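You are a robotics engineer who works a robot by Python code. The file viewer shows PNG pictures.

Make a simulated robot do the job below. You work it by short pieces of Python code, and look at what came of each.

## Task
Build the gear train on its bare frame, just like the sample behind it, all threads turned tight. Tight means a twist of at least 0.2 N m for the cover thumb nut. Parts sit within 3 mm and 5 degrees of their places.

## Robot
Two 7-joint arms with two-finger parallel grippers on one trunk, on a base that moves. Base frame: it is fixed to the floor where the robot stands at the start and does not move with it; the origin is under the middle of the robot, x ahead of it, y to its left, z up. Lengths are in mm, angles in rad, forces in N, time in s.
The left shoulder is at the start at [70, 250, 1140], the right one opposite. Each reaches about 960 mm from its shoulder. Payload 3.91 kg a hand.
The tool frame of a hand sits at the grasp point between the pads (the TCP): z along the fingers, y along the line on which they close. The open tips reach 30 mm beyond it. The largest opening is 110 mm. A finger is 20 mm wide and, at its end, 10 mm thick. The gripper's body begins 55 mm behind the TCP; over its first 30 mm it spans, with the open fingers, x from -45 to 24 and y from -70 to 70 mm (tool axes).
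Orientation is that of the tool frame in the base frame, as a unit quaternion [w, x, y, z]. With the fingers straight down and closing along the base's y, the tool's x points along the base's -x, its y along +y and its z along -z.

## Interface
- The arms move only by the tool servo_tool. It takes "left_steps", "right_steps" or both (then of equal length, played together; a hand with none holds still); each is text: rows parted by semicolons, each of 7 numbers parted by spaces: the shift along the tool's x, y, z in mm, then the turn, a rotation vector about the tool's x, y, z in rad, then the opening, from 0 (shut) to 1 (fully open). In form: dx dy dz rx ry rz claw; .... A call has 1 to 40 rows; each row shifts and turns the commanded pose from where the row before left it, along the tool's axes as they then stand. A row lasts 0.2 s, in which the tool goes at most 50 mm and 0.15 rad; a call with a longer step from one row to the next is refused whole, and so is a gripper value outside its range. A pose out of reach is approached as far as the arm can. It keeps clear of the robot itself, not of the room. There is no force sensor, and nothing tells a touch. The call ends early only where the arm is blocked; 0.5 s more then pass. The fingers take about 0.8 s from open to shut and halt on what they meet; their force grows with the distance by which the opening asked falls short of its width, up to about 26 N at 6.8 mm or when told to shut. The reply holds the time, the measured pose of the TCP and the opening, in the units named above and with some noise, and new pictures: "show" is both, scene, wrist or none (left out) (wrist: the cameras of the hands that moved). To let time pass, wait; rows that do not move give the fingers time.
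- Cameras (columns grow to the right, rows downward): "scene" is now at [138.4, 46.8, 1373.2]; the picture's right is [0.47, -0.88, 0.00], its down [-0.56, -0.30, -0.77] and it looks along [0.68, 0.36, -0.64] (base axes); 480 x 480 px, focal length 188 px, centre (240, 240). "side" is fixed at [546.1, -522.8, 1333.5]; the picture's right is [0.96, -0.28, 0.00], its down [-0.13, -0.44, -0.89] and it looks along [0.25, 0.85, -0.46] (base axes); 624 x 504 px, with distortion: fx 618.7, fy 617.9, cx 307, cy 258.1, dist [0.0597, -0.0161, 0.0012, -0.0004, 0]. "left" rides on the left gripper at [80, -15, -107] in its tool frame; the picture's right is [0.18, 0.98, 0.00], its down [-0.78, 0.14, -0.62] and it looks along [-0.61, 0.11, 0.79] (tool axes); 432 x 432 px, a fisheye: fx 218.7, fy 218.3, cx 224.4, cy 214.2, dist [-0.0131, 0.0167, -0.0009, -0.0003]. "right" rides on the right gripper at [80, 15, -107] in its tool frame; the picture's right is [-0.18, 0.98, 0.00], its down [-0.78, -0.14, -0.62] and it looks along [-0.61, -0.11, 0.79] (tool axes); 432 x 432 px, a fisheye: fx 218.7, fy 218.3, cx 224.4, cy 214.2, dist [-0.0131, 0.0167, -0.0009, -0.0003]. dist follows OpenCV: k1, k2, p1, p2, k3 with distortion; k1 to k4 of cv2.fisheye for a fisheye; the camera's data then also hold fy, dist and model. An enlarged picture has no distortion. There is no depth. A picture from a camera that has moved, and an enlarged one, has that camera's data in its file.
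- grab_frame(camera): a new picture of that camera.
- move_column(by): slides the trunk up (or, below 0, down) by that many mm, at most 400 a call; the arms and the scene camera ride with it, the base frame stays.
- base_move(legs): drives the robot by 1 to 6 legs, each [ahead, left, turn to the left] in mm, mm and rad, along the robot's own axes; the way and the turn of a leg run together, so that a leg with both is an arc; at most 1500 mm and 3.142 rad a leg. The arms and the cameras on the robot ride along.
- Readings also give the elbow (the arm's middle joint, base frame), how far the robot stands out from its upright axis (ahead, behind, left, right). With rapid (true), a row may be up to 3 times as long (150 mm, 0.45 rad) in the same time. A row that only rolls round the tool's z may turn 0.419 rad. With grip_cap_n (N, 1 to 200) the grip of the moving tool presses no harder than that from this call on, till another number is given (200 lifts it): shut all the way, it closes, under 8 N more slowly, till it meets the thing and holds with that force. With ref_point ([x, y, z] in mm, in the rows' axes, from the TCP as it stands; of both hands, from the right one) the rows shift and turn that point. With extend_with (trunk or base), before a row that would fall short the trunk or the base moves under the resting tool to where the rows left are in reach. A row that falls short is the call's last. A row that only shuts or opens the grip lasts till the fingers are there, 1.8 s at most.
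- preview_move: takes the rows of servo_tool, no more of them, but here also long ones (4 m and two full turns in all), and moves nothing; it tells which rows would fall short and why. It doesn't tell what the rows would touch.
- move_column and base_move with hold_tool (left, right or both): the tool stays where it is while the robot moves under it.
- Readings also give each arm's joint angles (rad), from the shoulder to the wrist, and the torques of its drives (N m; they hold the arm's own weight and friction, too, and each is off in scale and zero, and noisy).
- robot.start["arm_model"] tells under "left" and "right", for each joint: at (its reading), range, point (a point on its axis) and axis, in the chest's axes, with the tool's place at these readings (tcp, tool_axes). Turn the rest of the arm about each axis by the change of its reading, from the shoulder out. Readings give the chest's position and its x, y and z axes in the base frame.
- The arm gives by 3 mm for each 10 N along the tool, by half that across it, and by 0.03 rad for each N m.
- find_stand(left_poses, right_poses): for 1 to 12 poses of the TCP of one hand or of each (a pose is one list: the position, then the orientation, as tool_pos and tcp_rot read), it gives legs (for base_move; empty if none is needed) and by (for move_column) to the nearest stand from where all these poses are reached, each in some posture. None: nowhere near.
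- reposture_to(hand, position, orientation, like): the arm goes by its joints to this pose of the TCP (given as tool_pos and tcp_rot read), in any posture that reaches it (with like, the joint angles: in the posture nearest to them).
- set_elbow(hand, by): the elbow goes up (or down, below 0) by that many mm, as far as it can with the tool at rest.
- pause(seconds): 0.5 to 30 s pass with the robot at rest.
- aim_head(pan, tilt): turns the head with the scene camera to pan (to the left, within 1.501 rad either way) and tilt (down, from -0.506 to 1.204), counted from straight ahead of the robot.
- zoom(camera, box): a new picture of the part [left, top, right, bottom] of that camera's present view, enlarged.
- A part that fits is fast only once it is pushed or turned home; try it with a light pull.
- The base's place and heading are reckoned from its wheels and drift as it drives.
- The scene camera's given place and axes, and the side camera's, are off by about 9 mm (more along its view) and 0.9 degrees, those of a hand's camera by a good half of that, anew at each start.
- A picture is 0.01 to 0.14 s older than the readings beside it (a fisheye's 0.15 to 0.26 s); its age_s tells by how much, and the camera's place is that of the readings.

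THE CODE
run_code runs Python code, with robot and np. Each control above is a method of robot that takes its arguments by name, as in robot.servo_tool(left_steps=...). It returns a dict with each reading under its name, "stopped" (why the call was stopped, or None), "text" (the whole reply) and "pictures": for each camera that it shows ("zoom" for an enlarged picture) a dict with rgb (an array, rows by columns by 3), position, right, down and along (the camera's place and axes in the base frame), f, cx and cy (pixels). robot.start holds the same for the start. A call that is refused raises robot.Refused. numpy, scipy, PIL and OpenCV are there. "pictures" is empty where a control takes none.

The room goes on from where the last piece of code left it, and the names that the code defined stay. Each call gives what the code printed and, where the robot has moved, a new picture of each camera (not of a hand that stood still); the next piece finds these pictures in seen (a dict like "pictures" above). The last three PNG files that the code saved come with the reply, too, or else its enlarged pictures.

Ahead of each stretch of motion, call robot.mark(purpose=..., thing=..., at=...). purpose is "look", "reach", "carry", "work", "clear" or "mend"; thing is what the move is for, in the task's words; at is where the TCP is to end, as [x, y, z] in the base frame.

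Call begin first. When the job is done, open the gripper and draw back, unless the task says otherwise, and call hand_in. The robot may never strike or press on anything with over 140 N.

Request:
begin()

```text
The code runs in /workdir/runs/start0.
t: 0.0
left_tool_pos: [434.4, 522.6, 1138.9]
left_tcp_rot: [0.0, 0.0, 1.0, -0.001]
left_grip_width: 110.0
left_joint angles: [0.073, 1.909, 0.173, 1.873, 1.969, -1.695, 0.344]
left_joint torques: [9.32, 16.41, 4.71, -1.71, 0.01, -0.06, 0.12]
left_elbow: [77.5, 626.8, 1277.9]
right_tool_pos: [424.5, -17.0, 1127.3]
right_tcp_rot: [0.0, 0.0, 1.0, 0.0]
right_grip_width: 109.7
right_joint angles: [1.595, 0.297, -1.086, 1.981, 1.801, -2.007, 1.74]
right_joint torques: [29.77, 0.36, 8.82, -1.34, -0.4, -0.07, -0.12]
right_elbow: [457.7, -351.1, 1161.3]
trunk travel left (down, up): [-575.0, 365.0]
robot x, y, heading: [2.1, 3.6, 0.001]
stands out: [527.0, 290.0, 707.0, 423.0]
chest position: [4.4, 2.5, 1139.9]
chest axes: [[1.0, 0.0, -0.0031], [0.0, 1.0, -0.0017], [0.0031, 0.0017, 1.0]]
head pan, tilt: [0.487, 0.688]
at 0 s; pictures: scene, right, left, side
```

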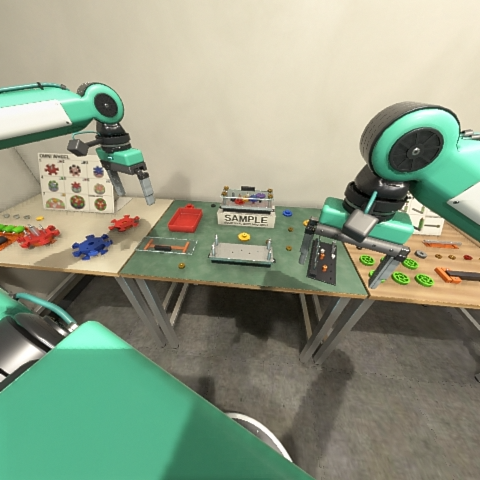

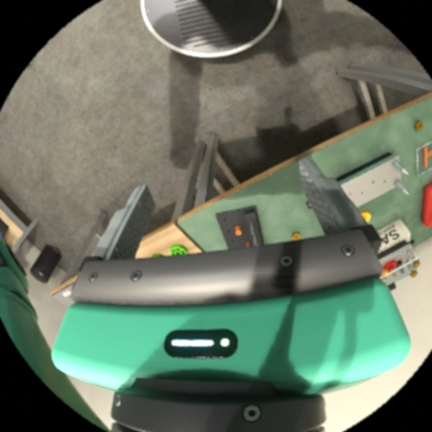

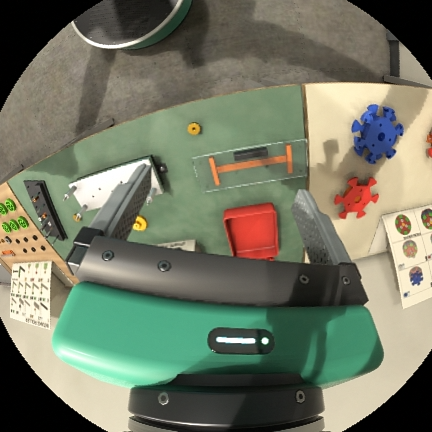

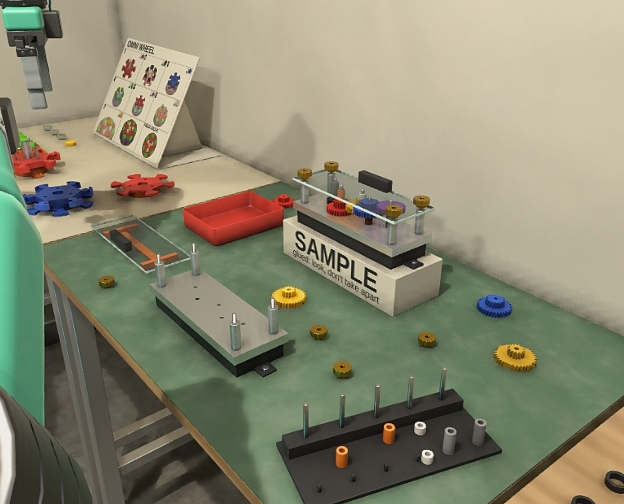

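```python
from PIL import Image
import os
print(os.getcwd())
print(robot.start.keys())
for k,v in robot.start['pictures'].items():
    print(k,{a:b for a,b in v.items() if a!='rgb'})
def Z(cam,box,name=None):
    r=robot.zoom(camera=cam,box=list(box))
    p=r['pictures']['zoom']
    if name: Image.fromarray(p['rgb']).save(name+'.png')
    return p
z1=Z('side',[280,140,450,270],'z1')
z2=Z('side',[130,220,330,390],'z2')
z3=Z('side',[265,340,515,504],'z3')
print(z1['rgb'].shape,{a:b for a,b in z1.items() if a!='rgb'})
```

```text
/workdir/runs/start0
dict_keys(['stopped', 'text', 't', 'left_tool_pos', 'left_tcp_rot', 'left_grip_width', 'left_joint angles', 'left_joint torques', 'left_elbow', 'right_tool_pos', 'right_tcp_rot', 'right_grip_width', 'right_joint angles', 'right_joint torques', 'right_elbow', 'trunk travel left (down, up)', 'robot x, y, heading', 'stands out', 'chest position', 'chest axes', 'head pan, tilt', 'pictures', 'arm_model'])
scene {'position': array([ 138.4,   46.8, 1373.2]), 'right': array([ 0.4682, -0.8836,  0.    ]), 'down': array([-0.5638, -0.2988, -0.77  ]), 'along': array([ 0.6804,  0.3604, -0.6381]), 'f': 187.6, 'cx': 240.0, 'cy': 240.0, 'age_s': 0.08}
right {'position': array([ 343. ,   -2.3, 1235.1]), 'right': array([ 1.778e-01,  9.841e-01, -7.000e-04]), 'down': array([ 0.7765, -0.14  ,  0.6144]), 'along': array([ 0.6045, -0.1098, -0.789 ]), 'f': 218.7, 'cx': 224.4, 'cy': 214.2, 'fy': 218.3, 'dist': array([-0.0131,  0.0167, -0.0009, -0.0003]), 'model': 'fisheye', 'age_s': 0.201}
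left {'position': array([ 355.8,  506.3, 1244.3]), 'right': array([-1.774e-01,  9.841e-01, -1.000e-04]), 'down': array([0.7765, 0.14  , 0.6144]), 'along': array([ 0.6047,  0.109 , -0.789 ]), 'f': 218.7, 'cx': 224.4, 'cy': 214.2, 'fy': 218.3, 'dist': array([-0.0131,  0.0167, -0.0009, -0.0003]), 'model': 'fisheye', 'age_s': 0.249}
side {'position': array([ 546.1, -522.8, 1333.5]), 'right': array([ 0.959 , -0.2832,  0.    ]), 'down': array([-0.1304, -0.4416, -0.8877]), 'along': array([ 0.2514,  0.8513, -0.4604]), 'f': 618.7, 'cx': 307.0, 'cy': 258.1, 'fy': 617.9, 'dist': array([ 0.0597, -0.0161,  0.0012, -0.0004,  0.    ]), 'model': 'radial', 'age_s': 0.11}
(503, 624, 3) {'position': array([ 546.1, -522.8, 1333.5]), 'right': array([ 0.959 , -0.2832,  0.    ]), 'down': array([-0.1304, -0.4416, -0.8877]), 'along': array([ 0.2514,  0.8513, -0.4604]), 'f': 2276.2, 'cx': 99.2, 'cy': 446.7, 'age_s': 0.11}
at 0 s; pictures: z1.png, z2.png, z3.png
```

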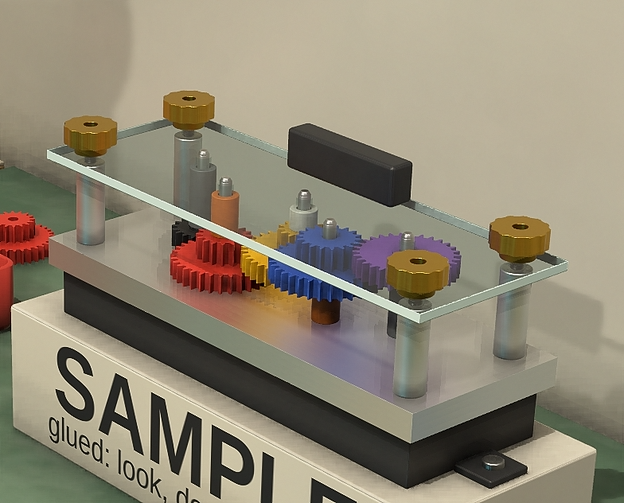

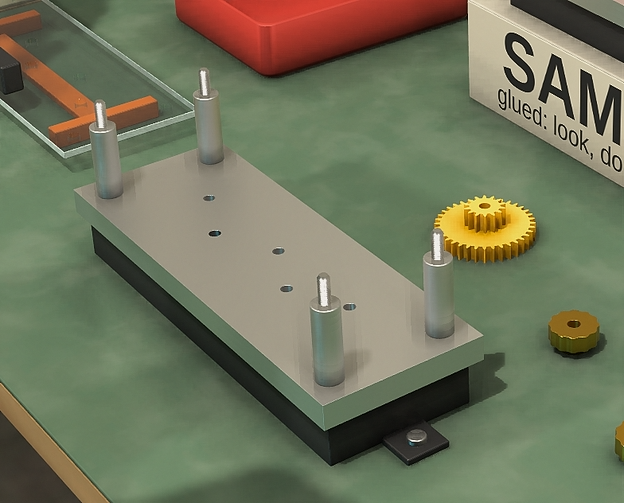

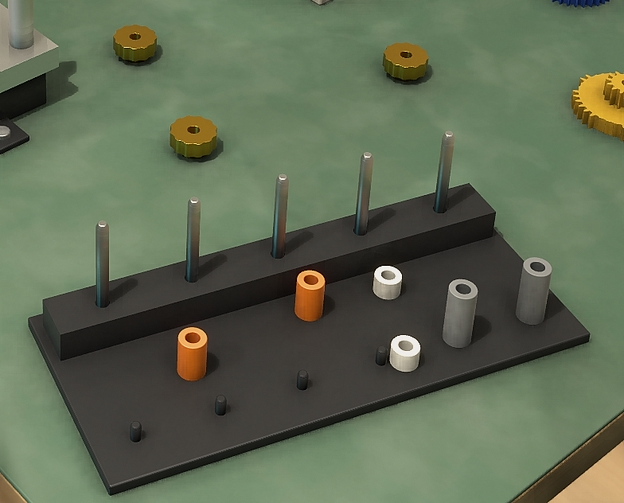

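```python
z1=Z('side',[316,165,420,249],'z1')
z2=Z('scene',[208,175,288,255],'z2')
z3=Z('scene',[130,160,350,310],'z3')
```

```text
at 0 s; pictures: z1.png, z2.png, z3.png
```

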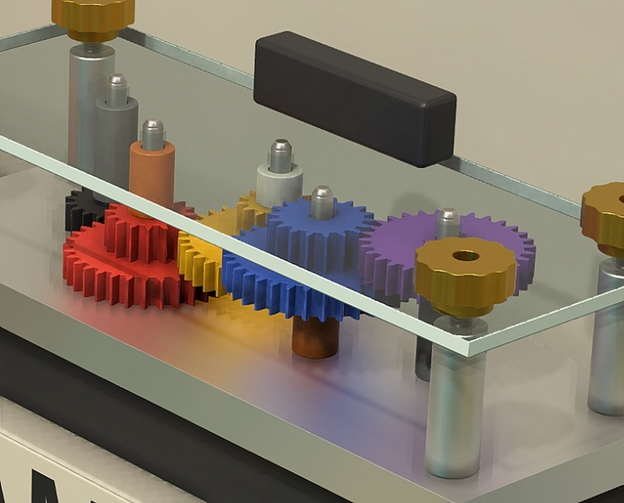

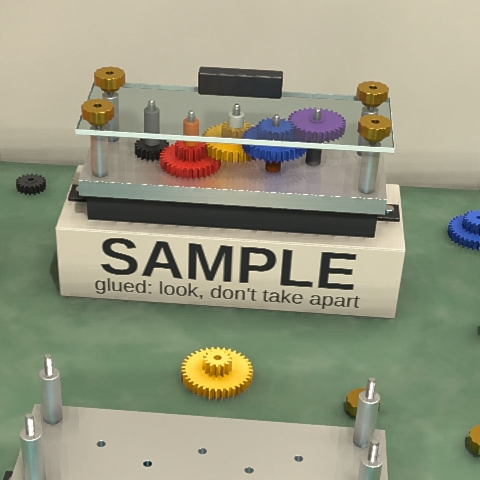

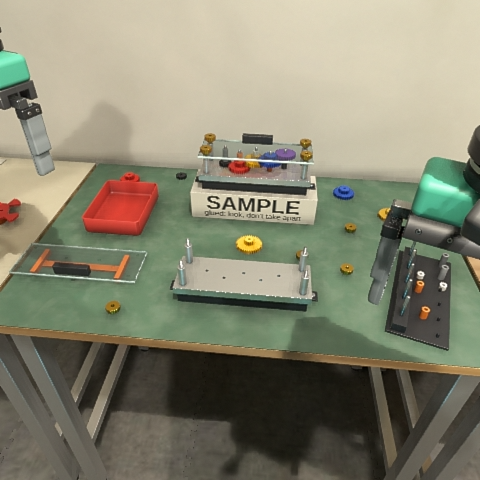

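```python
z1=Z('scene',[160,185,240,265],'z1')
z2=Z('scene',[265,190,345,270],'z2')
z3=Z('side',[440,260,600,390],'z3')
```

```text
at 0 s; pictures: z1.png, z2.png, z3.png
```

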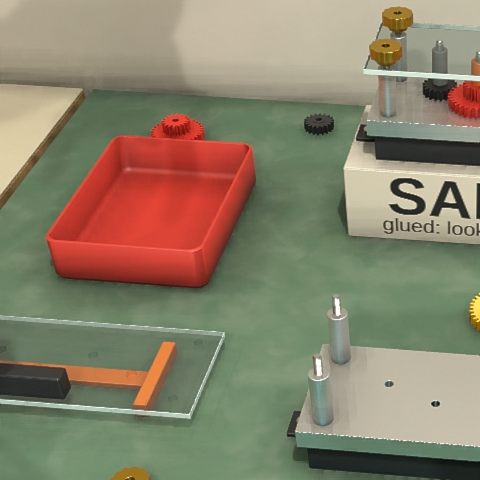

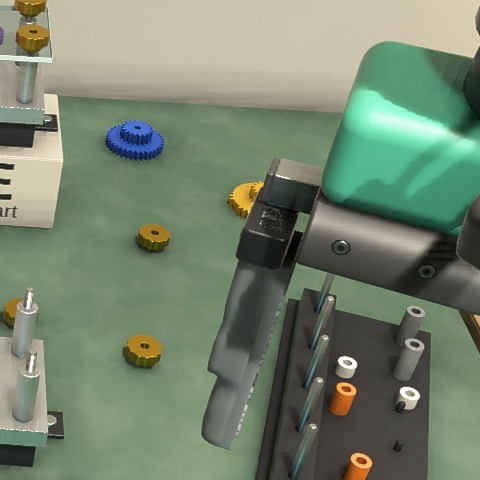

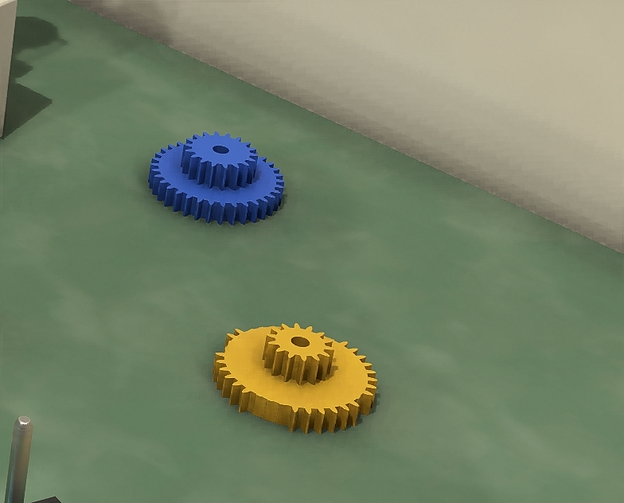

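```python
z1=Z('left',[170,100,330,280],'z1')
z2=Z('side',[170,160,320,280],'z2')
z3=Z('side',[75,195,205,300],'z3')
print({a:b for a,b in z1.items() if a!='rgb'})
```

```text
{'position': array([ 355.8,  506.3, 1244.3]), 'right': array([-1.774e-01,  9.841e-01, -1.000e-04]), 'down': array([0.7765, 0.14  , 0.6144]), 'along': array([ 0.6047,  0.109 , -0.789 ]), 'f': 442.4, 'cx': 148.2, 'cy': 281.3, 'age_s': 0.249}
at 0 s; pictures: z1.png, z2.png, z3.png
```

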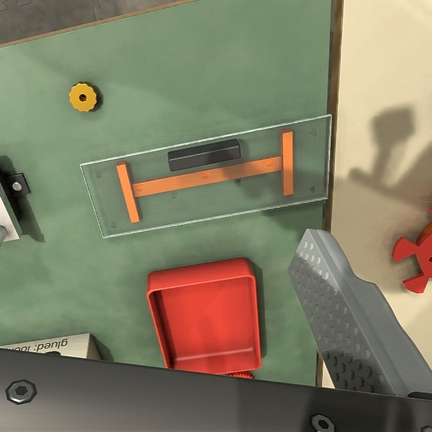

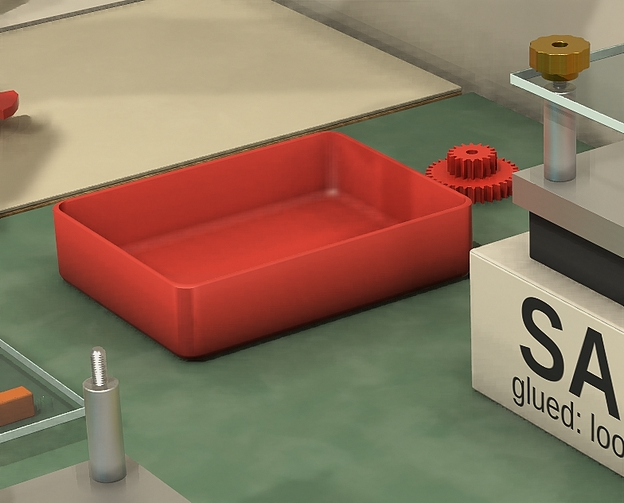

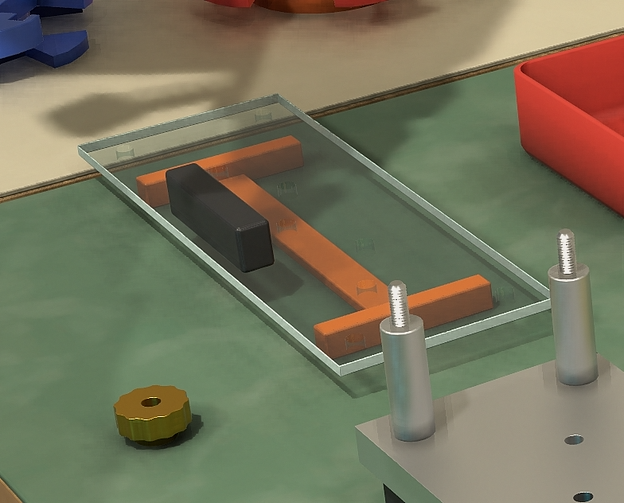

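```python
import cv2
from scipy.spatial.transform import Rotation as Rot
from scipy.optimize import least_squares
def camR(p): return np.array([p['right'],p['down'],p['along']])
def ray(p,u,v):
    fy=p.get('fy',p['f'])
    K=np.array([[p['f'],0,p['cx']],[0,fy,p['cy']],[0,0,1.]])
    pt=np.array([[[u,v]]],float)
    if p.get('model')=='fisheye':
        x,y=cv2.fisheye.undistortPoints(pt,K,np.array(p['dist'],float))[0,0]
    elif p.get('model')=='radial':
        x,y=cv2.undistortPoints(pt,K,np.array(p['dist'],float))[0,0]
    else:
        x=(u-p['cx'])/p['f'];y=(v-p['cy'])/fy
    d=camR(p).T@np.array([x,y,1.]);return d/np.linalg.norm(d)
def onz(p,u,v,z):
    d=ray(p,u,v);o=np.array(p['position']);return o+d*(z-o[2])/d[2]
def tri(obs):
    A=np.zeros((3,3));b=np.zeros(3)
    for p,u,v in obs:
        d=ray(p,u,v);M=np.eye(3)-np.outer(d,d);A+=M;b+=M@np.array(p['position'])
    X=np.linalg.solve(A,b)
    e=[np.linalg.norm(np.cross(X-np.array(p['position']),ray(p,u,v))) for p,u,v in obs]
    return X,np.round(e,1)
def proj(p,X):
    c=camR(p)@(np.array(X,float)-np.array(p['position']))
    fy=p.get('fy',p['f'])
    if p.get('model')=='fisheye':
        r=np.hypot(c[0],c[1]);th=np.arctan2(r,c[2]);k=p['dist']
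        td=th*(1+k[0]*th**2+k[1]*th**4+k[2]*th**6+k[3]*th**8)
        return np.array([p['cx']+p['f']*td*c[0]/max(r,1e-9),p['cy']+fy*td*c[1]/max(r,1e-9)])
    x,y=c[0]/c[2],c[1]/c[2]
    if p.get('model')=='radial':
        k1,k2,p1,p2,k3=p['dist'];r2=x*x+y*y;s=1+k1*r2+k2*r2*r2+k3*r2**3
        x,y=x*s+2*p1*x*y+p2*(r2+2*x*x),y*s+p1*(r2+2*y*y)+2*p2*x*y
    return np.array([p['cx']+p['f']*x,p['cy']+fy*y])
np.set_printoptions(precision=1,suppress=True)
S0=robot.start['pictures']
for n,a,b in [('yellow',(244,234.5),(289,290)),('blue',(287.3,211),(494.5,298.5)),('nut',(288.7,247.6),(342,365)),('nutL',(181.5,265),(107,278.5))]:
    print(n,tri([(S0['scene'],*a),(S0['side'],*b)]))
z1=Z('right',[200,100,432,300],'z1')
z2=Z('left',[10,130,200,290],'z2')
z3=Z('side',[400,180,624,400],'z3')
print(robot.start['arm_model'])
```

```text
yellow (array([779.2, 363.7, 805.2]), array([8.1, 8.1]))
blue (array([1102.2,  245.6,  800.8]), array([6.8, 6.8]))
nut (array([797.9, 145.7, 799.3]), array([6., 6.]))
nutL (array([484.1, 498.5, 802.1]), array([8.1, 8.1]))
{'left': {'at': [0.07383, 1.90852, 0.17226, 1.87344, 1.96821, -1.69419, 0.34453], 'range': [[-1.15192, 2.96706], [-0.40143, 2.56563], [-2.56563, 2.56563], [0.03491, 2.51327], [-2.86234, 2.86234], [-2.00713, 2.00713], [-3.00197, 3.00197]], 'point': [[66.5, 172.5, 0.8], [66.5, 248.1, 1.0], [63.4, 361.3, 40.8], [75.7, 624.1, 138.5], [191.5, 602.1, 161.3], [426.4, 517.6, 193.3], [426.6, 517.8, 138.3]], 'axis': [[0.0, -1.0, -0.0017], [0.997, -0.0001, 0.0768], [0.0255, -0.9429, -0.332], [0.2423, 0.328, -0.9131], [-0.9334, 0.3356, -0.1271], [-0.3379, -0.9412, -0.0039], [-0.0051, -0.0023, 1.0]], 'slides': [False, False, False, False, False, False, False], 'tcp': [427.3, 518.1, 3.3], 'tool_axes': [[-1.0, 0.0, -0.0051], [0.0, 1.0, 0.0023], [0.0051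, 0.0023, -1.0]]}, 'right': {'at': [1.59471, 0.29706, -1.08577, 1.98095, 1.80066, -2.00783, 1.74044], 'range': [[-1.15192, 2.96706], [-0.40143, 2.56563], [-2.56563, 2.56563], [0.03491, 2.51327], [-2.86234, 2.86234], [-2.00713, 2.00713], [-3.00197, 3.00197]], 'point': [[66.5, -176.3, 0.2], [66.5, -251.9, 0.1], [181.2, -287.0, 3.2], [453.8, -352.1, 19.7], [454.9, -245.1, 74.3], [415.8, -20.7, 181.2], [416.1, -20.6, 126.2]], 'axis': [[0.0, -1.0, -0.0017], [0.027, 0.0017, -0.9996], [0.9559, -0.2927, 0.0253], [-0.1603, -0.4473, 0.8799], [-0.1553, 0.8918, 0.425], [0.9856, 0.1687, 0.0063], [0.0059, 0.0029, -1.0]], 'slides': [False, False, False, False, False, False, False], 'tcp': [416.9, -20.2, -8.8], 'tool_axes': [[-1.0, 0.0002, -0.0059], [0.0002, 1.0, 0.0029], [0.0059, 0.0029, -1.0]]}}
at 0 s; pictures: z1.png, z2.png, z3.png
```

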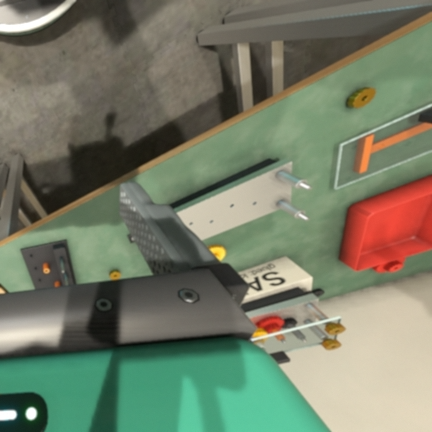

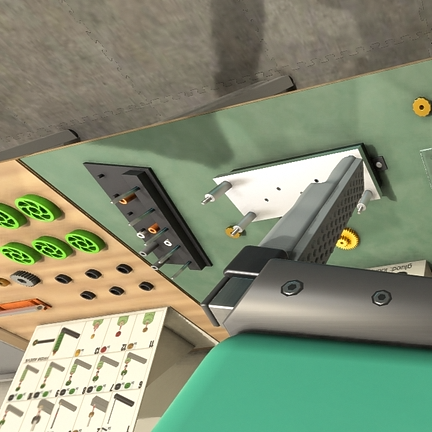

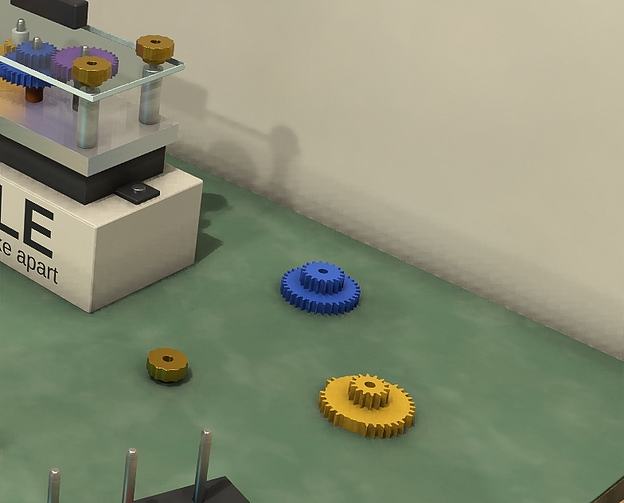

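```python
sc=S0['scene'];sd=S0['side']
for n,a in [('FL',(119,275)),('FR',(367,298)),('BL',(173,199)),('BR',(322,209))]:
    print(n,onz(sc,*a,790))
zs=Z('scene',[100,150,400,330],'z1')
def topmap(p,z,c,ang,half=500,res=1.0):
    n=int(2*half/res)
    U,V=np.meshgrid((np.arange(n)-n/2)*res,(n/2-np.arange(n))*res)
    v=np.array([np.cos(ang),np.sin(ang),0]);u=np.array([np.sin(ang),-np.cos(ang),0])
    X=np.array([c[0],c[1],z])+U[...,None]*u+V[...,None]*v
    cc=(X-np.array(p['position']))@camR(p).T
    fy=p.get('fy',p['f'])
    if p.get('model')=='fisheye':
        r=np.hypot(cc[...,0],cc[...,1]);th=np.arctan2(r,cc[...,2]);k=p['dist']
        td=th*(1+k[0]*th**2+k[1]*th**4+k[2]*th**6+k[3]*th**8)
        mx=p['cx']+p['f']*td*cc[...,0]/r;my=p['cy']+fy*td*cc[...,1]/r
    else:
        x=cc[...,0]/cc[...,2];y=cc[...,1]/cc[...,2]
        if p.get('model')=='radial':
            k1,k2,p1,p2,k3=p['dist'];r2=x*x+y*y;s=1+k1*r2+k2*r2*r2
            x,y=x*s,y*s
        mx=p['cx']+p['f']*x;my=p['cy']+fy*y
    return cv2.remap(p['rgb'],mx.astype('f4'),my.astype('f4'),cv2.INTER_CUBIC)
Image.fromarray(topmap(zs,790,[780,330],0.49)).save('z2.png')
Image.fromarray(topmap(sd,790,[780,330],0.49)).save('z3.png')
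```

```text
FL [342.2 699.2 790. ]
FR [ 686.2 -173.   790. ]
BL [928.4 967.  790. ]
BR [1255.1   73.7  790. ]
at 0 s; pictures: z1.png, z2.png, z3.png
```

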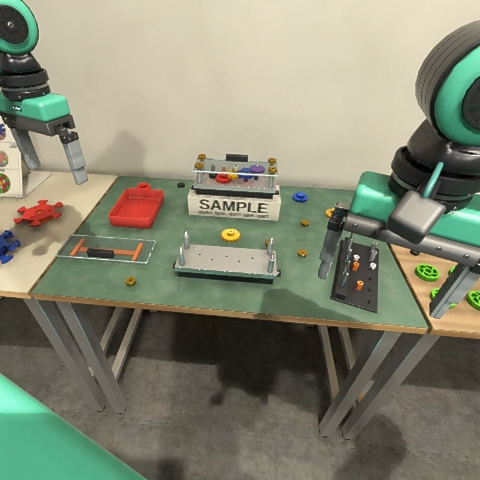

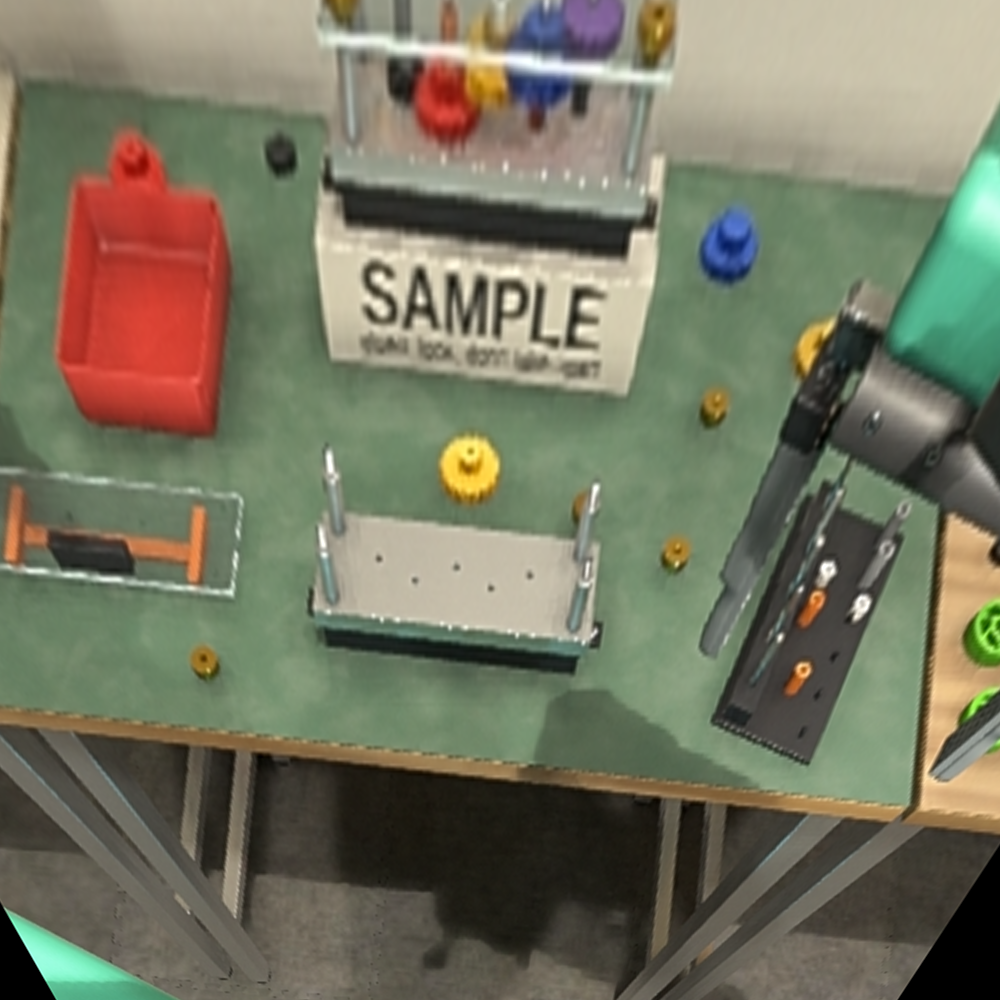

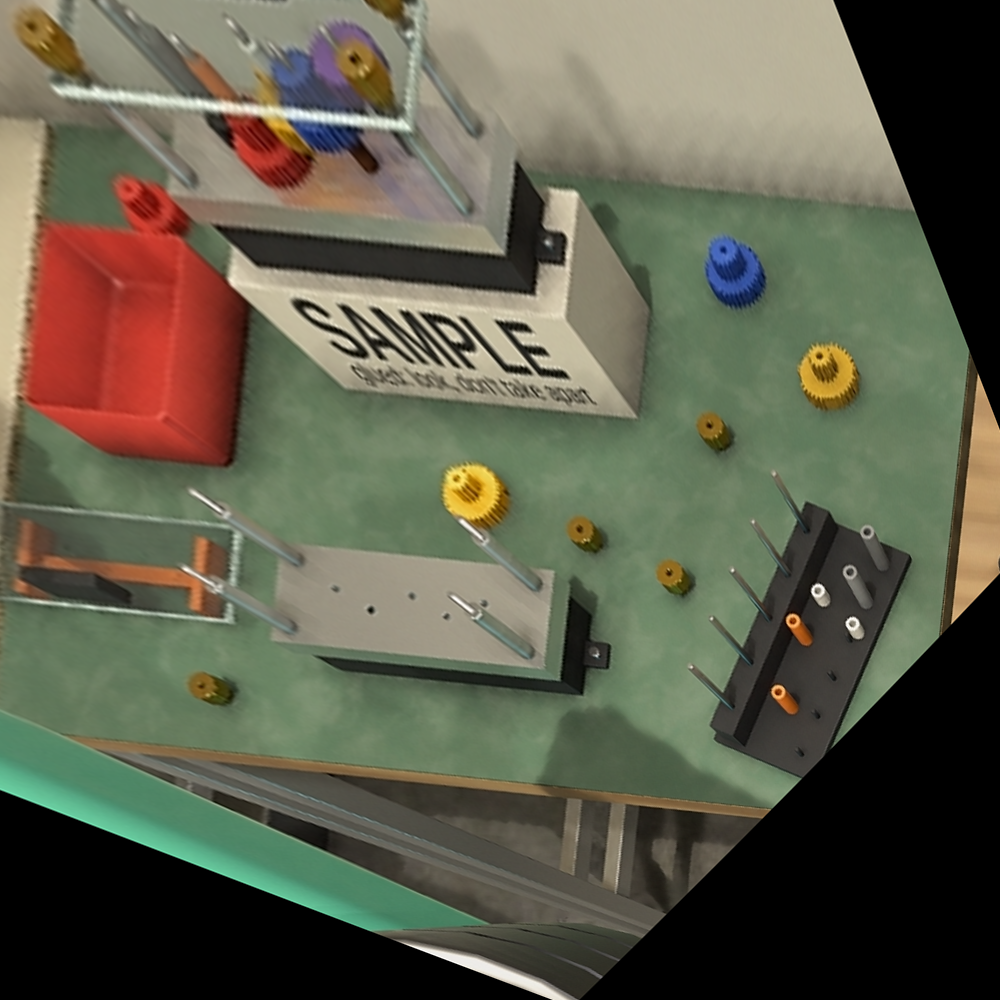

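```python
from PIL import ImageDraw
def grid(p,name,step=50,scale=2):
    im=Image.fromarray(p['rgb']);im=im.resize((im.width*scale,im.height*scale),Image.BICUBIC)
    im.save(name+'.png')
A_sc=Z('scene',[200,215,295,285]);grid(A_sc,'z1')
A_l=Z('left',[60,105,215,235]);grid(A_l,'z2')
A_r=Z('right',[320,105,432,225]);grid(A_r,'z3')
print(A_sc['rgb'].shape,A_l['rgb'].shape,A_r['rgb'].shape)
```

```text
(480, 480, 3) (432, 432, 3) (432, 432, 3)
at 0 s; pictures: z1.png, z2.png, z3.png
```

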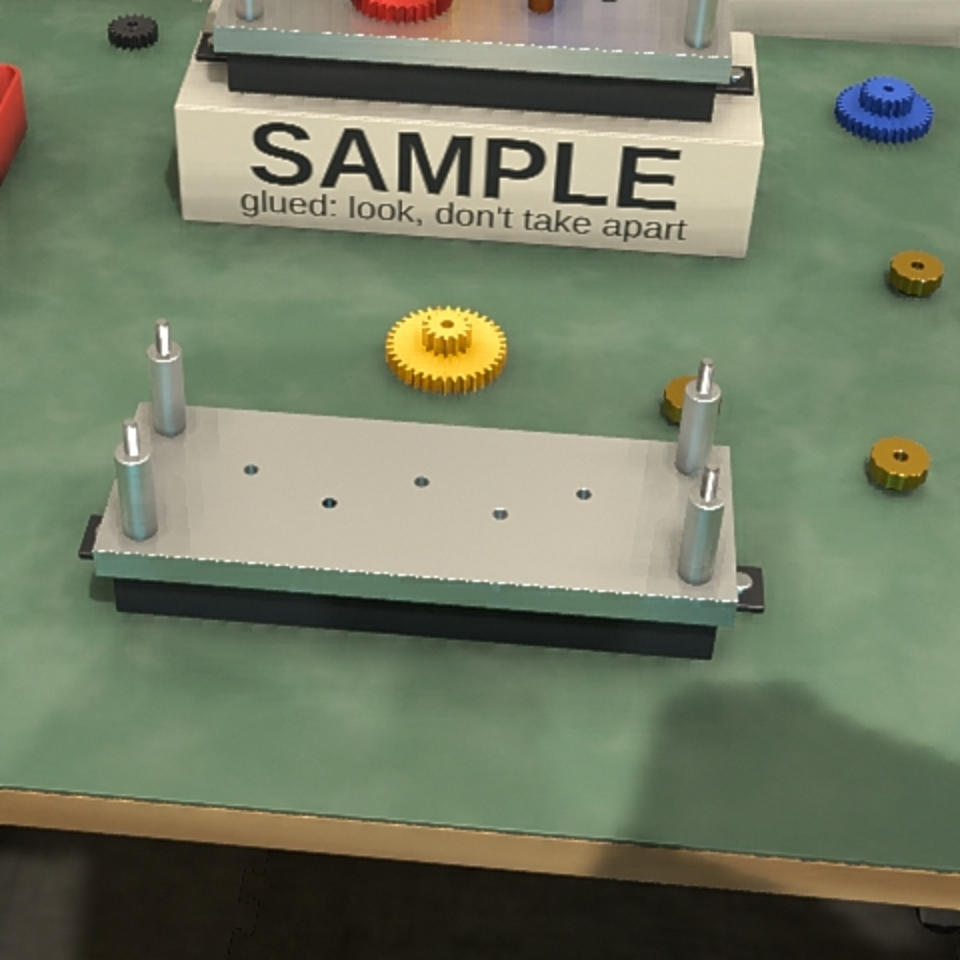

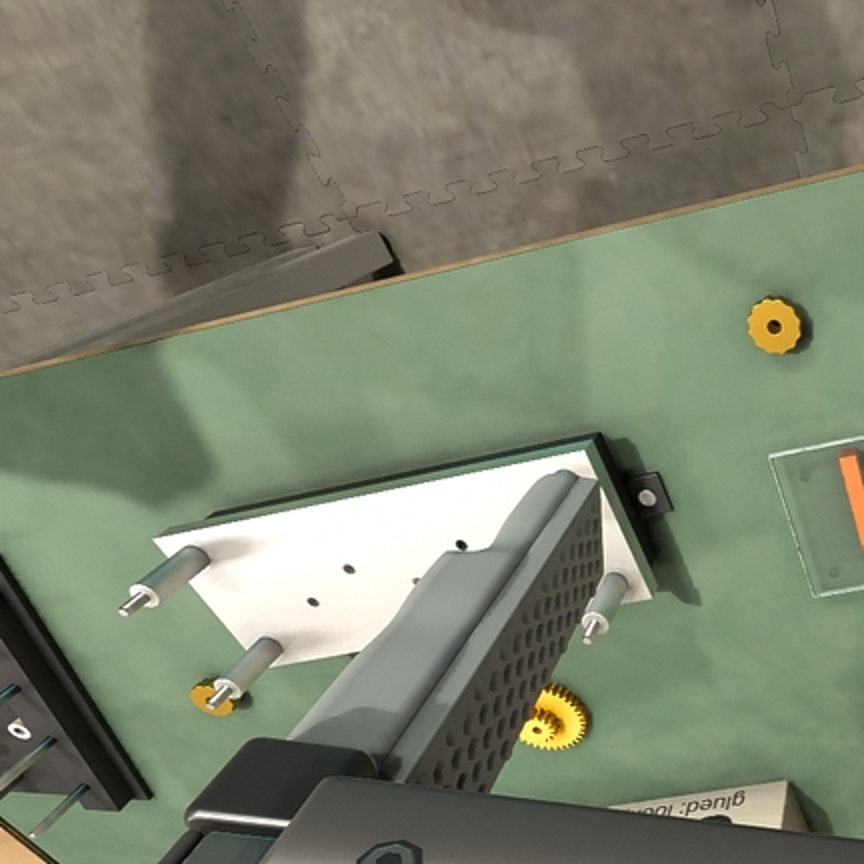

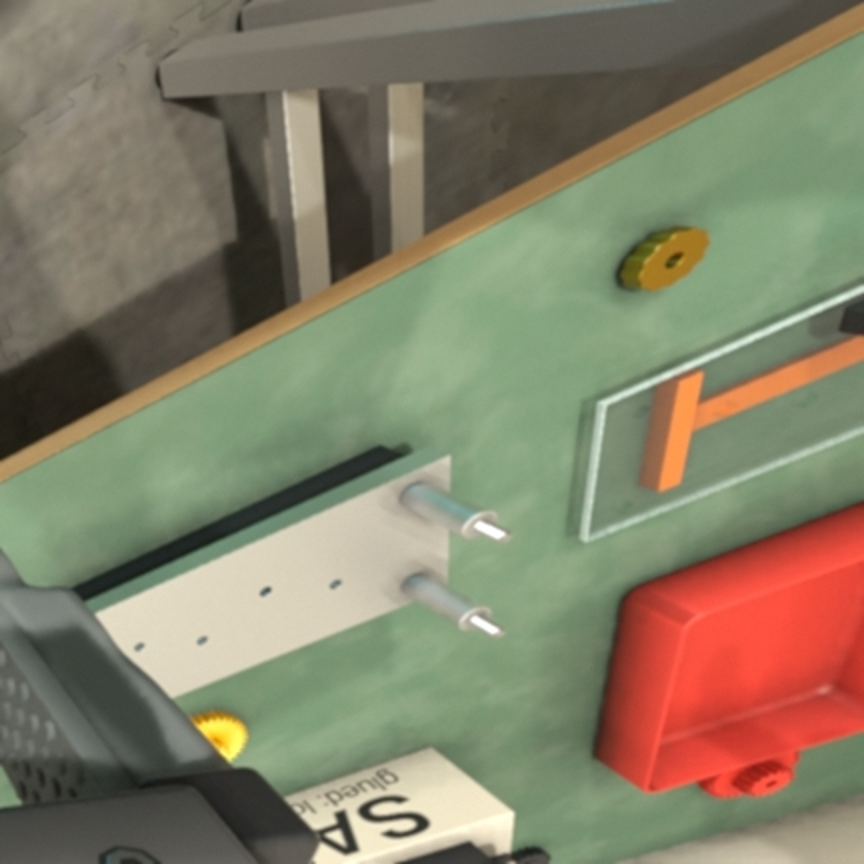

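```python
A_sd=Z('side',[130,220,330,390])
A_sd2=Z('side',[75,195,205,300])
A_sd3=Z('side',[400,180,624,400])
A_sd4=Z('side',[265,340,515,504])
A_sd5=Z('side',[170,160,320,280])
h=lambda u,v:(u/2,v/2)
OBS=[] # (name, camkey, pic, u, v)
def add(ck,p,d,s=1):
    for n,(u,v) in d.items(): OBS.append((n,ck,p,u/s,v/s))
add('scene',A_sc,dict(h1=(251,469),h2=(329,503),h3=(421,482),h4=(500,514),h5=(584,494),yel=(446,324),blu=(888,89),nB=(917,266),nC=(900,456),blk=(133,27),sFL=(130,424),sBL=(163,322),sBR=(706,361),sFR=(711,469),cFL=(96,551),cFR=(737,600),cBR=(730,447),cBL=(141,403)),2)
add('left',A_l,dict(h2=(461,544),h4=(348,569),h5=(313,602),nL=(774,326),yel=(537,730),sFR=(122,611),sBR=(211,704),sBL=(588,640),cFR=(152,539),cFL=(587,449),cBL=(651,598)),2)
add('right',A_r,dict(h1=(336,584),h2=(266,591),h3=(202,640),h4=(139,647),nL=(675,260),sFL=(508,537),sBL=(502,633),cFL=(451,456),red=(774,780)),2)
add('side',A_sd,dict(h1=(209,198),h2=(214.5,233.5),h3=(278.5,251),h4=(286.5,289),h5=(349.5,307),yel=(485,205.5),nA=(573.5,324),sFL=(100,101),sBL=(204,69),sFR=(323,275),sBR=(438,230),cFL=(74,190),cFR=(324,406),cBR=(484,336)))
add('side',A_sd2,dict(nL=(151,401.5)))
add('side',A_sd3,dict(blu=(323,271),nB=(167.5,358.5)))
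add('side',A_sd4,dict(nC=(193.5,130)))
add('side',A_sd5,dict(red=(472,152)))
def adj(p,e):
    q=dict(p);R=camR(p);R2=Rot.from_rotvec(e[3:]).as_matrix()@R
    q['right'],q['down'],q['along']=R2;q['position']=np.array(p['position'])+R.T@e[:3]
    return q
def BA(OBS,pri):
    from collections import Counter
    cnt=Counter((n) for n,*_ in OBS)
    O=[o for o in OBS if cnt[o[0]]>1]
    names=sorted({o[0] for o in O});cks=list(pri)
    X0=[tri([(p,u,v) for n,c,p,u,v in O if n==m])[0] for m in names]
    def res(x):
        E=x[:6*len(cks)].reshape(-1,6);X=x[6*len(cks):].reshape(-1,3);r=[]
        for n,c,p,u,v in O: r+=list((proj(adj(p,E[cks.index(c)]),X[names.index(n)])-[u,v])/0.7)
        for i,c in enumerate(cks): r+=list(E[i]/np.array([pri[c][0]]*3+[pri[c][1]]*3))
        return np.array(r)
    s=least_squares(res,np.r_[np.zeros(6*len(cks)),np.ravel(X0)],x_scale='jac')
    return dict(zip(cks,s.x[:6*len(cks)].reshape(-1,6))),dict(zip(names,s.x[6*len(cks):].reshape(-1,3))),s
E0,P0,s=BA(OBS,dict(scene=(6,.01),side=(6,.01),left=(3,.006),right=(3,.006)))
print(np.sqrt(np.mean(s.fun**2)))
for k in E0: print(k,E0[k][:3],E0[k][3:]*1000)
for k in P0: print(k,P0[k])
d=P0['cFL']-P0['cFR'];print(np.arctan2(-d[0],d[1]),np.linalg.norm(d))
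for n,a in [('FL',(119,275)),('FR',(367,298)),('BL',(173,199)),('BR',(322,209))]:
    print(n,onz(adj(sc,E0['scene']),*a,P0['nL'][2]-10))
```

```text
0.42507784991464737
scene [ 5.2  5.3 -5.6] [  8.  -17.8   3.3]
side [1.  3.4 5.5] [-5.   1.8 -6.1]
left [ 0.9  0.  -3.7] [-0.4  2.7  2.3]
right [1.3 1.3 2.9] [ 2.5  4.2 -1.6]
blu [1073.2  210.1  819. ]
cBL [632.  413.4 840.7]
cBR [725.7 181.  839.5]
cFL [549.7 381.  839.9]
cFR [643.2 148.5 839.6]
h1 [618.5 350.6 840. ]
h2 [616.3 312.5 840. ]
h3 [645.3 285.7 839.7]
h4 [643.3 248.9 839.9]
h5 [669.9 224.1 839.7]
nB [926.  151.6 813.5]
nC [784.1 119.8 813.7]
nL [480.9 466.1 815.7]
red [864.8 744.5 817.6]
sBL [626.3 394.6 895.5]
sBR [707.8 192.1 894.5]
sFL [568.9 372.2 895. ]
sFR [649.7 168.4 895. ]
yel [766.7 333.6 819.4]
0.38250351260518134 250.61876502166243
FL [335.6 650.4 805.7]
FR [ 666.8 -191.6  805.7]
BL [892.5 892.9 805.7]
BR [1217.9   43.   805.7]
at 0 s; pictures: 023_zoom.png, 024_zoom.png, 025_zoom.png
```

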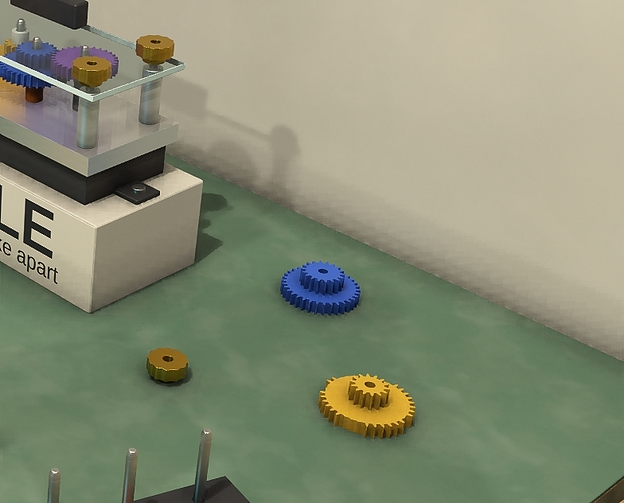

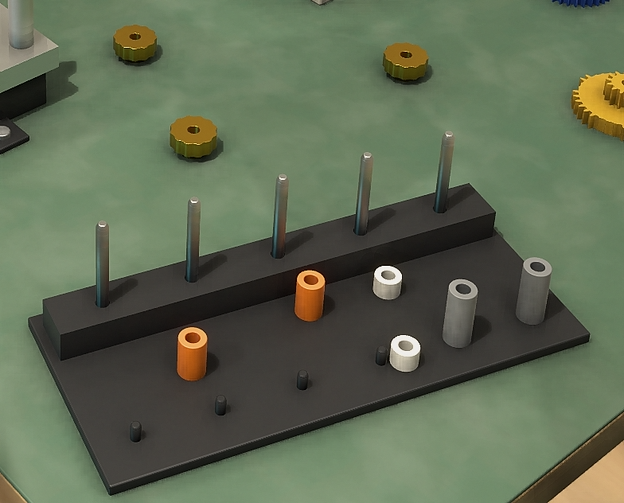

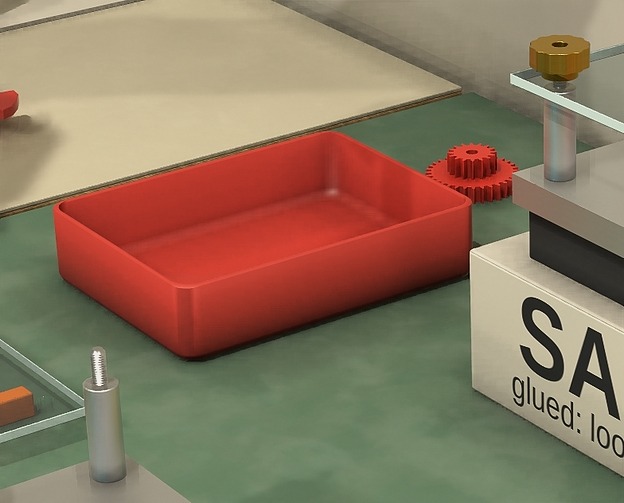

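```python
AM=robot.start['arm_model']
def fk(side,q,full=False):
    m=AM[side];R=np.eye(3);t=np.zeros(3);pts=[];axs=[]
    for i in range(7):
        a=np.array(m['axis'][i]);a=a/np.linalg.norm(a);p=np.array(m['point'][i])
        pts.append(R@p+t);axs.append(R@a)
        Ri=Rot.from_rotvec(a*(q[i]-m['at'][i])).as_matrix()
        t=t+R@(p-Ri@p);R=R@Ri
    P=R@np.array(m['tcp'])+t;O=R@np.array(m['tool_axes']).T
    return (P,O,np.array(pts),np.array(axs)) if full else (P,O)
def Rdown(yaw,tilt=0):
    # yaw 0: camera toward -x, closing along y. tilt>0: fingers lean forward (away from the camera side)
    R0=np.array([[-1,0,0],[0,1,0],[0,0,-1.]])
    return Rot.from_euler('z',yaw).as_matrix()@R0@Rot.from_euler('y',-tilt).as_matrix()
def ik(side,P,O,q0,w=0.02):
    rg=np.array(AM[side]['range']);q0=np.clip(q0,rg[:,0]+1e-3,rg[:,1]-1e-3)
    def r(q):
        p,o=fk(side,q);return np.r_[p-P,200*Rot.from_matrix(o@O.T).as_rotvec(),w*(q-q0)]
    s=least_squares(r,q0,bounds=(rg[:,0],rg[:,1]));return s.x,np.linalg.norm(s.fun[:6])
np.set_printoptions(precision=2,suppress=True)
for D in (400,430):
  for cz in (1140,):
    print('D',D,cz)
    for side,pts in [('right',dict(frame=(0,0,900),rack=(0,-340,870),blue=(378,-228,835),nut=(31,-110,920),nutL=(-31,110,920))),('left',dict(frame=(0,0,900),red=(384,345,835),blk=(410,200,835),pur=(400,0,835),cover=(0,340,860)))]:
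        for n,(a,l,z) in pts.items():
            q,e=ik(side,np.array([D+a,l,z-cz]),Rdown(0),np.array(AM[side]['at']) if side=='left' else np.array([0.6,0.9,-0.5,1.7,1.6,-1.5,0.5]))
            print(side,n,q,round(e,1),fk(side,q,True)[2][3])
print(onz(sc,95,322,1250),onz(sc,313,480,1250),onz(S0['right'],215,55,250))
for i in range(4):
    r=robot.grab_frame(camera='right');print({k:v for k,v in r.items() if k not in('pictures','text')},r['pictures']['right']['position'],r['pictures']['right']['along']*1000)
```

```text
D 400 1140
right frame [ 1.01  0.27 -1.18  2.09  1.18 -2.01  1.63] 0.0 [ 402.65 -339.05 -199.52]
right rack [ 0.49  1.17 -0.61  2.29  1.26 -1.75  0.91] 0.0 [ 159.72 -616.   -138.37]
right blue [ 1.2   0.31 -1.01  0.83  1.02 -1.64  0.4 ] 0.0 [ 430.86 -356.89 -128.96]
right nut [ 1.    0.54 -1.04  2.18  1.27 -2.01  1.44] 0.0 [ 368.61 -442.6  -181.02]
right nutL [ 1.09 -0.02 -1.26  1.93  1.19 -2.01  1.79] 0.0 [ 423.4  -224.61 -179.66]
left frame [-1.15  2.57  1.04  2.29  1.64 -0.86  1.61] 90.9 [385.29 451.25 133.27]
left red [-1.15  2.57  0.51  1.32  2.22 -0.71  0.34] 87.6 [384.58 457.52 124.96]
left blk [-1.15  2.57  0.68  1.48  2.02 -0.64  0.62] 146.8 [385.19 455.15 127.33]
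left pur [-1.15  2.57  0.84  1.68  1.85 -0.54  0.93] 239.0 [385.44 453.23 129.83]
left cover [-0.84  2.1   0.37  2.28  1.5  -0.94  1.05] 0.0 [233.66 589.1  128.1 ]
D 430 1140
right frame [ 1.01  0.26 -1.15  2.02  1.16 -2.01  1.55] 0.0 [ 403.1  -338.16 -199.14]
right rack [ 0.56  1.11 -0.63  2.21  1.24 -1.78  0.87] 0.0 [ 180.59 -604.45 -151.99]
right blue [ 1.28  0.2  -1.03  0.56  1.02 -1.57  0.28] 0.0 [ 448.08 -315.46 -103.77]
right nut [ 1.01  0.52 -1.02  2.09  1.24 -2.01  1.36] 0.0 [ 372.44 -436.8  -180.59]
right nutL [ 1.09 -0.01 -1.23  1.86  1.17 -2.01  1.7 ] 0.0 [ 423.87 -228.27 -179.25]
left frame [-1.15  2.57  1.03  2.23  1.66 -0.85  1.54] 92.3 [385.31 451.32 133.13]
left red [-1.15  2.57  0.52  1.3   2.23 -0.68  0.32] 108.1 [384.6  457.45 125.02]
left blk [-1.15  2.57  0.68  1.45  2.04 -0.61  0.59] 166.2 [385.19 455.16 127.33]
left pur [-1.15  2.57  0.84  1.65  1.87 -0.52  0.9 ] 255.4 [385.44 453.26 129.78]
left cover [-0.87  2.17  0.4   2.2   1.58 -0.91  1.  ] 0.0 [255.09 573.62 138.29]
[ 147.51  162.17 1250.  ] [ 149.13   19.04 1250.  ] [268.18 -28.91 250.  ]
{'stopped': None, 'taken': ''} [ 343.    -2.3 1235.1] [ 604.5 -109.8 -789. ]
{'stopped': None, 'taken': ''} [ 343.    -2.3 1235.1] [ 604.5 -109.8 -789. ]
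{'stopped': None, 'taken': ''} [ 343.    -2.3 1235.1] [ 604.5 -109.8 -789. ]
{'stopped': None, 'taken': ''} [ 343.    -2.3 1235.1] [ 604.5 -109.8 -789. ]
at 0 s; pictures: none, as the robot has not moved
```

```python
robot.mark(purpose='reach',thing='bare frame (stand at the table)',at=[684,278,1127])
r=robot.base_move(legs=[[305.5,80,0.3815]])
print(r['text'])
r=robot.aim_head(pan=0.0,tilt=0.9)
print(r['text'])
```

```text
t: 2.6
left_tool_pos: [500.8, 782.9, 1136.8]
left_tcp_rot: [-0.001, -0.184, 0.983, -0.001]
left_grip_width: 110.0
left_joint angles: [0.073, 1.908, 0.171, 1.873, 1.969, -1.695, 0.344]
left_joint torques: [9.89, 16.45, 4.72, -1.3, 0.11, -0.17, 0.15]
left_elbow: [133.5, 748.8, 1273.7]
right_tool_pos: [687.3, 275.1, 1127.4]
right_tcp_rot: [0.0, -0.184, 0.983, -0.001]
right_grip_width: 109.7
right_joint angles: [1.593, 0.297, -1.087, 1.979, 1.801, -2.009, 1.74]
right_joint torques: [29.45, -0.41, 9.48, 0.15, -0.15, 0.06, -0.08]
right_elbow: [837.8, -23.5, 1157.3]
trunk travel left (down, up): [-575.0, 365.0]
robot x, y, heading: [285.6, 133.6, 0.369]
stands out: [528.0, 290.0, 708.0, 423.0]
chest position: [287.1, 140.4, 1139.9]
chest axes: [[0.9323, 0.3617, -0.0037], [-0.3617, 0.9323, -0.002], [0.0027, 0.0032, 1.0]]
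head pan, tilt: [0.487, 0.688]
t: 4.0
left_tool_pos: [501.6, 781.6, 1138.3]
left_tcp_rot: [0.0, -0.184, 0.983, -0.001]
left_grip_width: 110.0
left_joint angles: [0.075, 1.908, 0.171, 1.873, 1.969, -1.696, 0.344]
left_joint torques: [9.27, 16.07, 4.85, -1.53, 0.02, -0.06, 0.15]
left_elbow: [133.5, 748.8, 1273.7]
right_tool_pos: [685.5, 275.2, 1127.9]
right_tcp_rot: [0.0, -0.184, 0.983, -0.001]
right_grip_width: 109.7
right_joint angles: [1.595, 0.297, -1.086, 1.981, 1.801, -2.009, 1.74]
right_joint torques: [29.06, -0.83, 9.52, -1.04, -0.22, 0.04, -0.12]
right_elbow: [837.8, -23.5, 1157.3]
trunk travel left (down, up): [-575.0, 365.0]
robot x, y, heading: [285.5, 133.5, 0.369]
stands out: [527.0, 290.0, 708.0, 423.0]
chest position: [288.2, 140.7, 1139.9]
chest axes: [[0.9323, 0.3615, -0.0031], [-0.3616, 0.9323, -0.0017], [0.0023, 0.0027, 1.0]]
head pan, tilt: [0.0, 0.901]
at 4 s; pictures: scene, right, left, side
```

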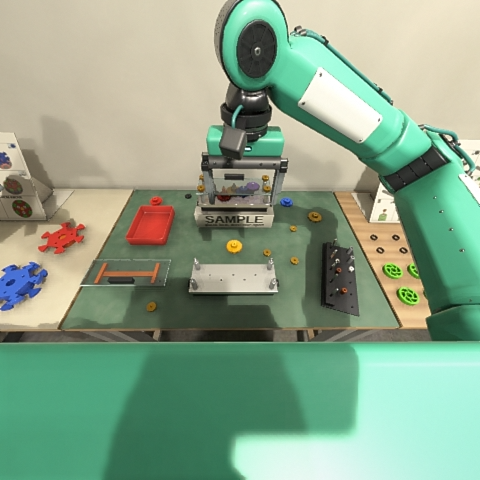

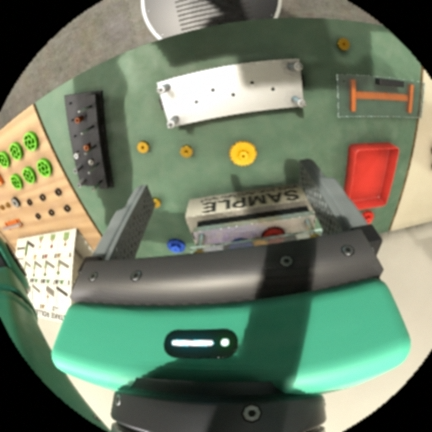

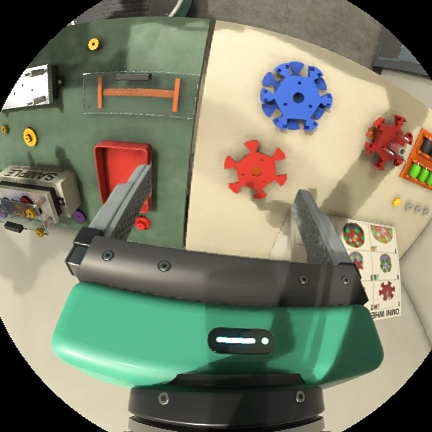

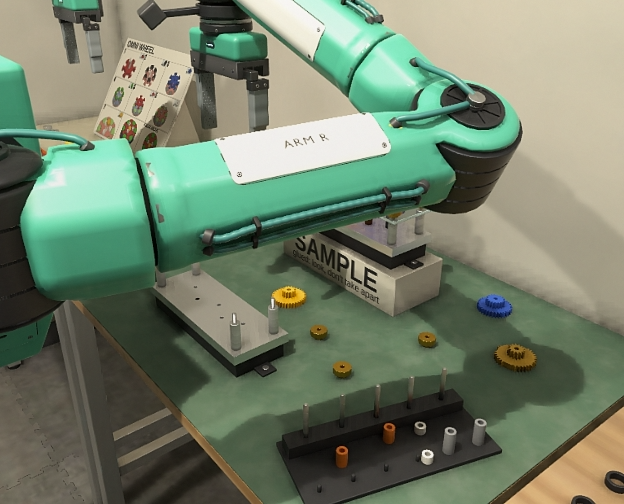

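```python
S1=dict(seen); R1=r
B_l=Z('left',[0,150,160,250]);grid(B_l,'z1')
B_r=Z('right',[130,40,320,180]);grid(B_r,'z2')
B_r2=Z('right',[45,80,175,215]);grid(B_r2,'z3')
for k,v in S1.items(): print(k,v['position'],v['along'])
print(B_l['position'],B_r['position'])
```

```text
scene [ 412.6  189.6 1354.3] [ 0.58  0.22 -0.79]
right [ 606.9  260.7 1234.3] [ 0.6   0.12 -0.79]
left [ 432.9  738.  1243.9] [ 0.52  0.32 -0.79]
side [ 546.1 -522.8 1333.5] [ 0.25  0.85 -0.46]
[ 432.9  738.  1243.9] [ 606.9  260.7 1234.3]
at 4 s; pictures: z1.png, z2.png, z3.png
```

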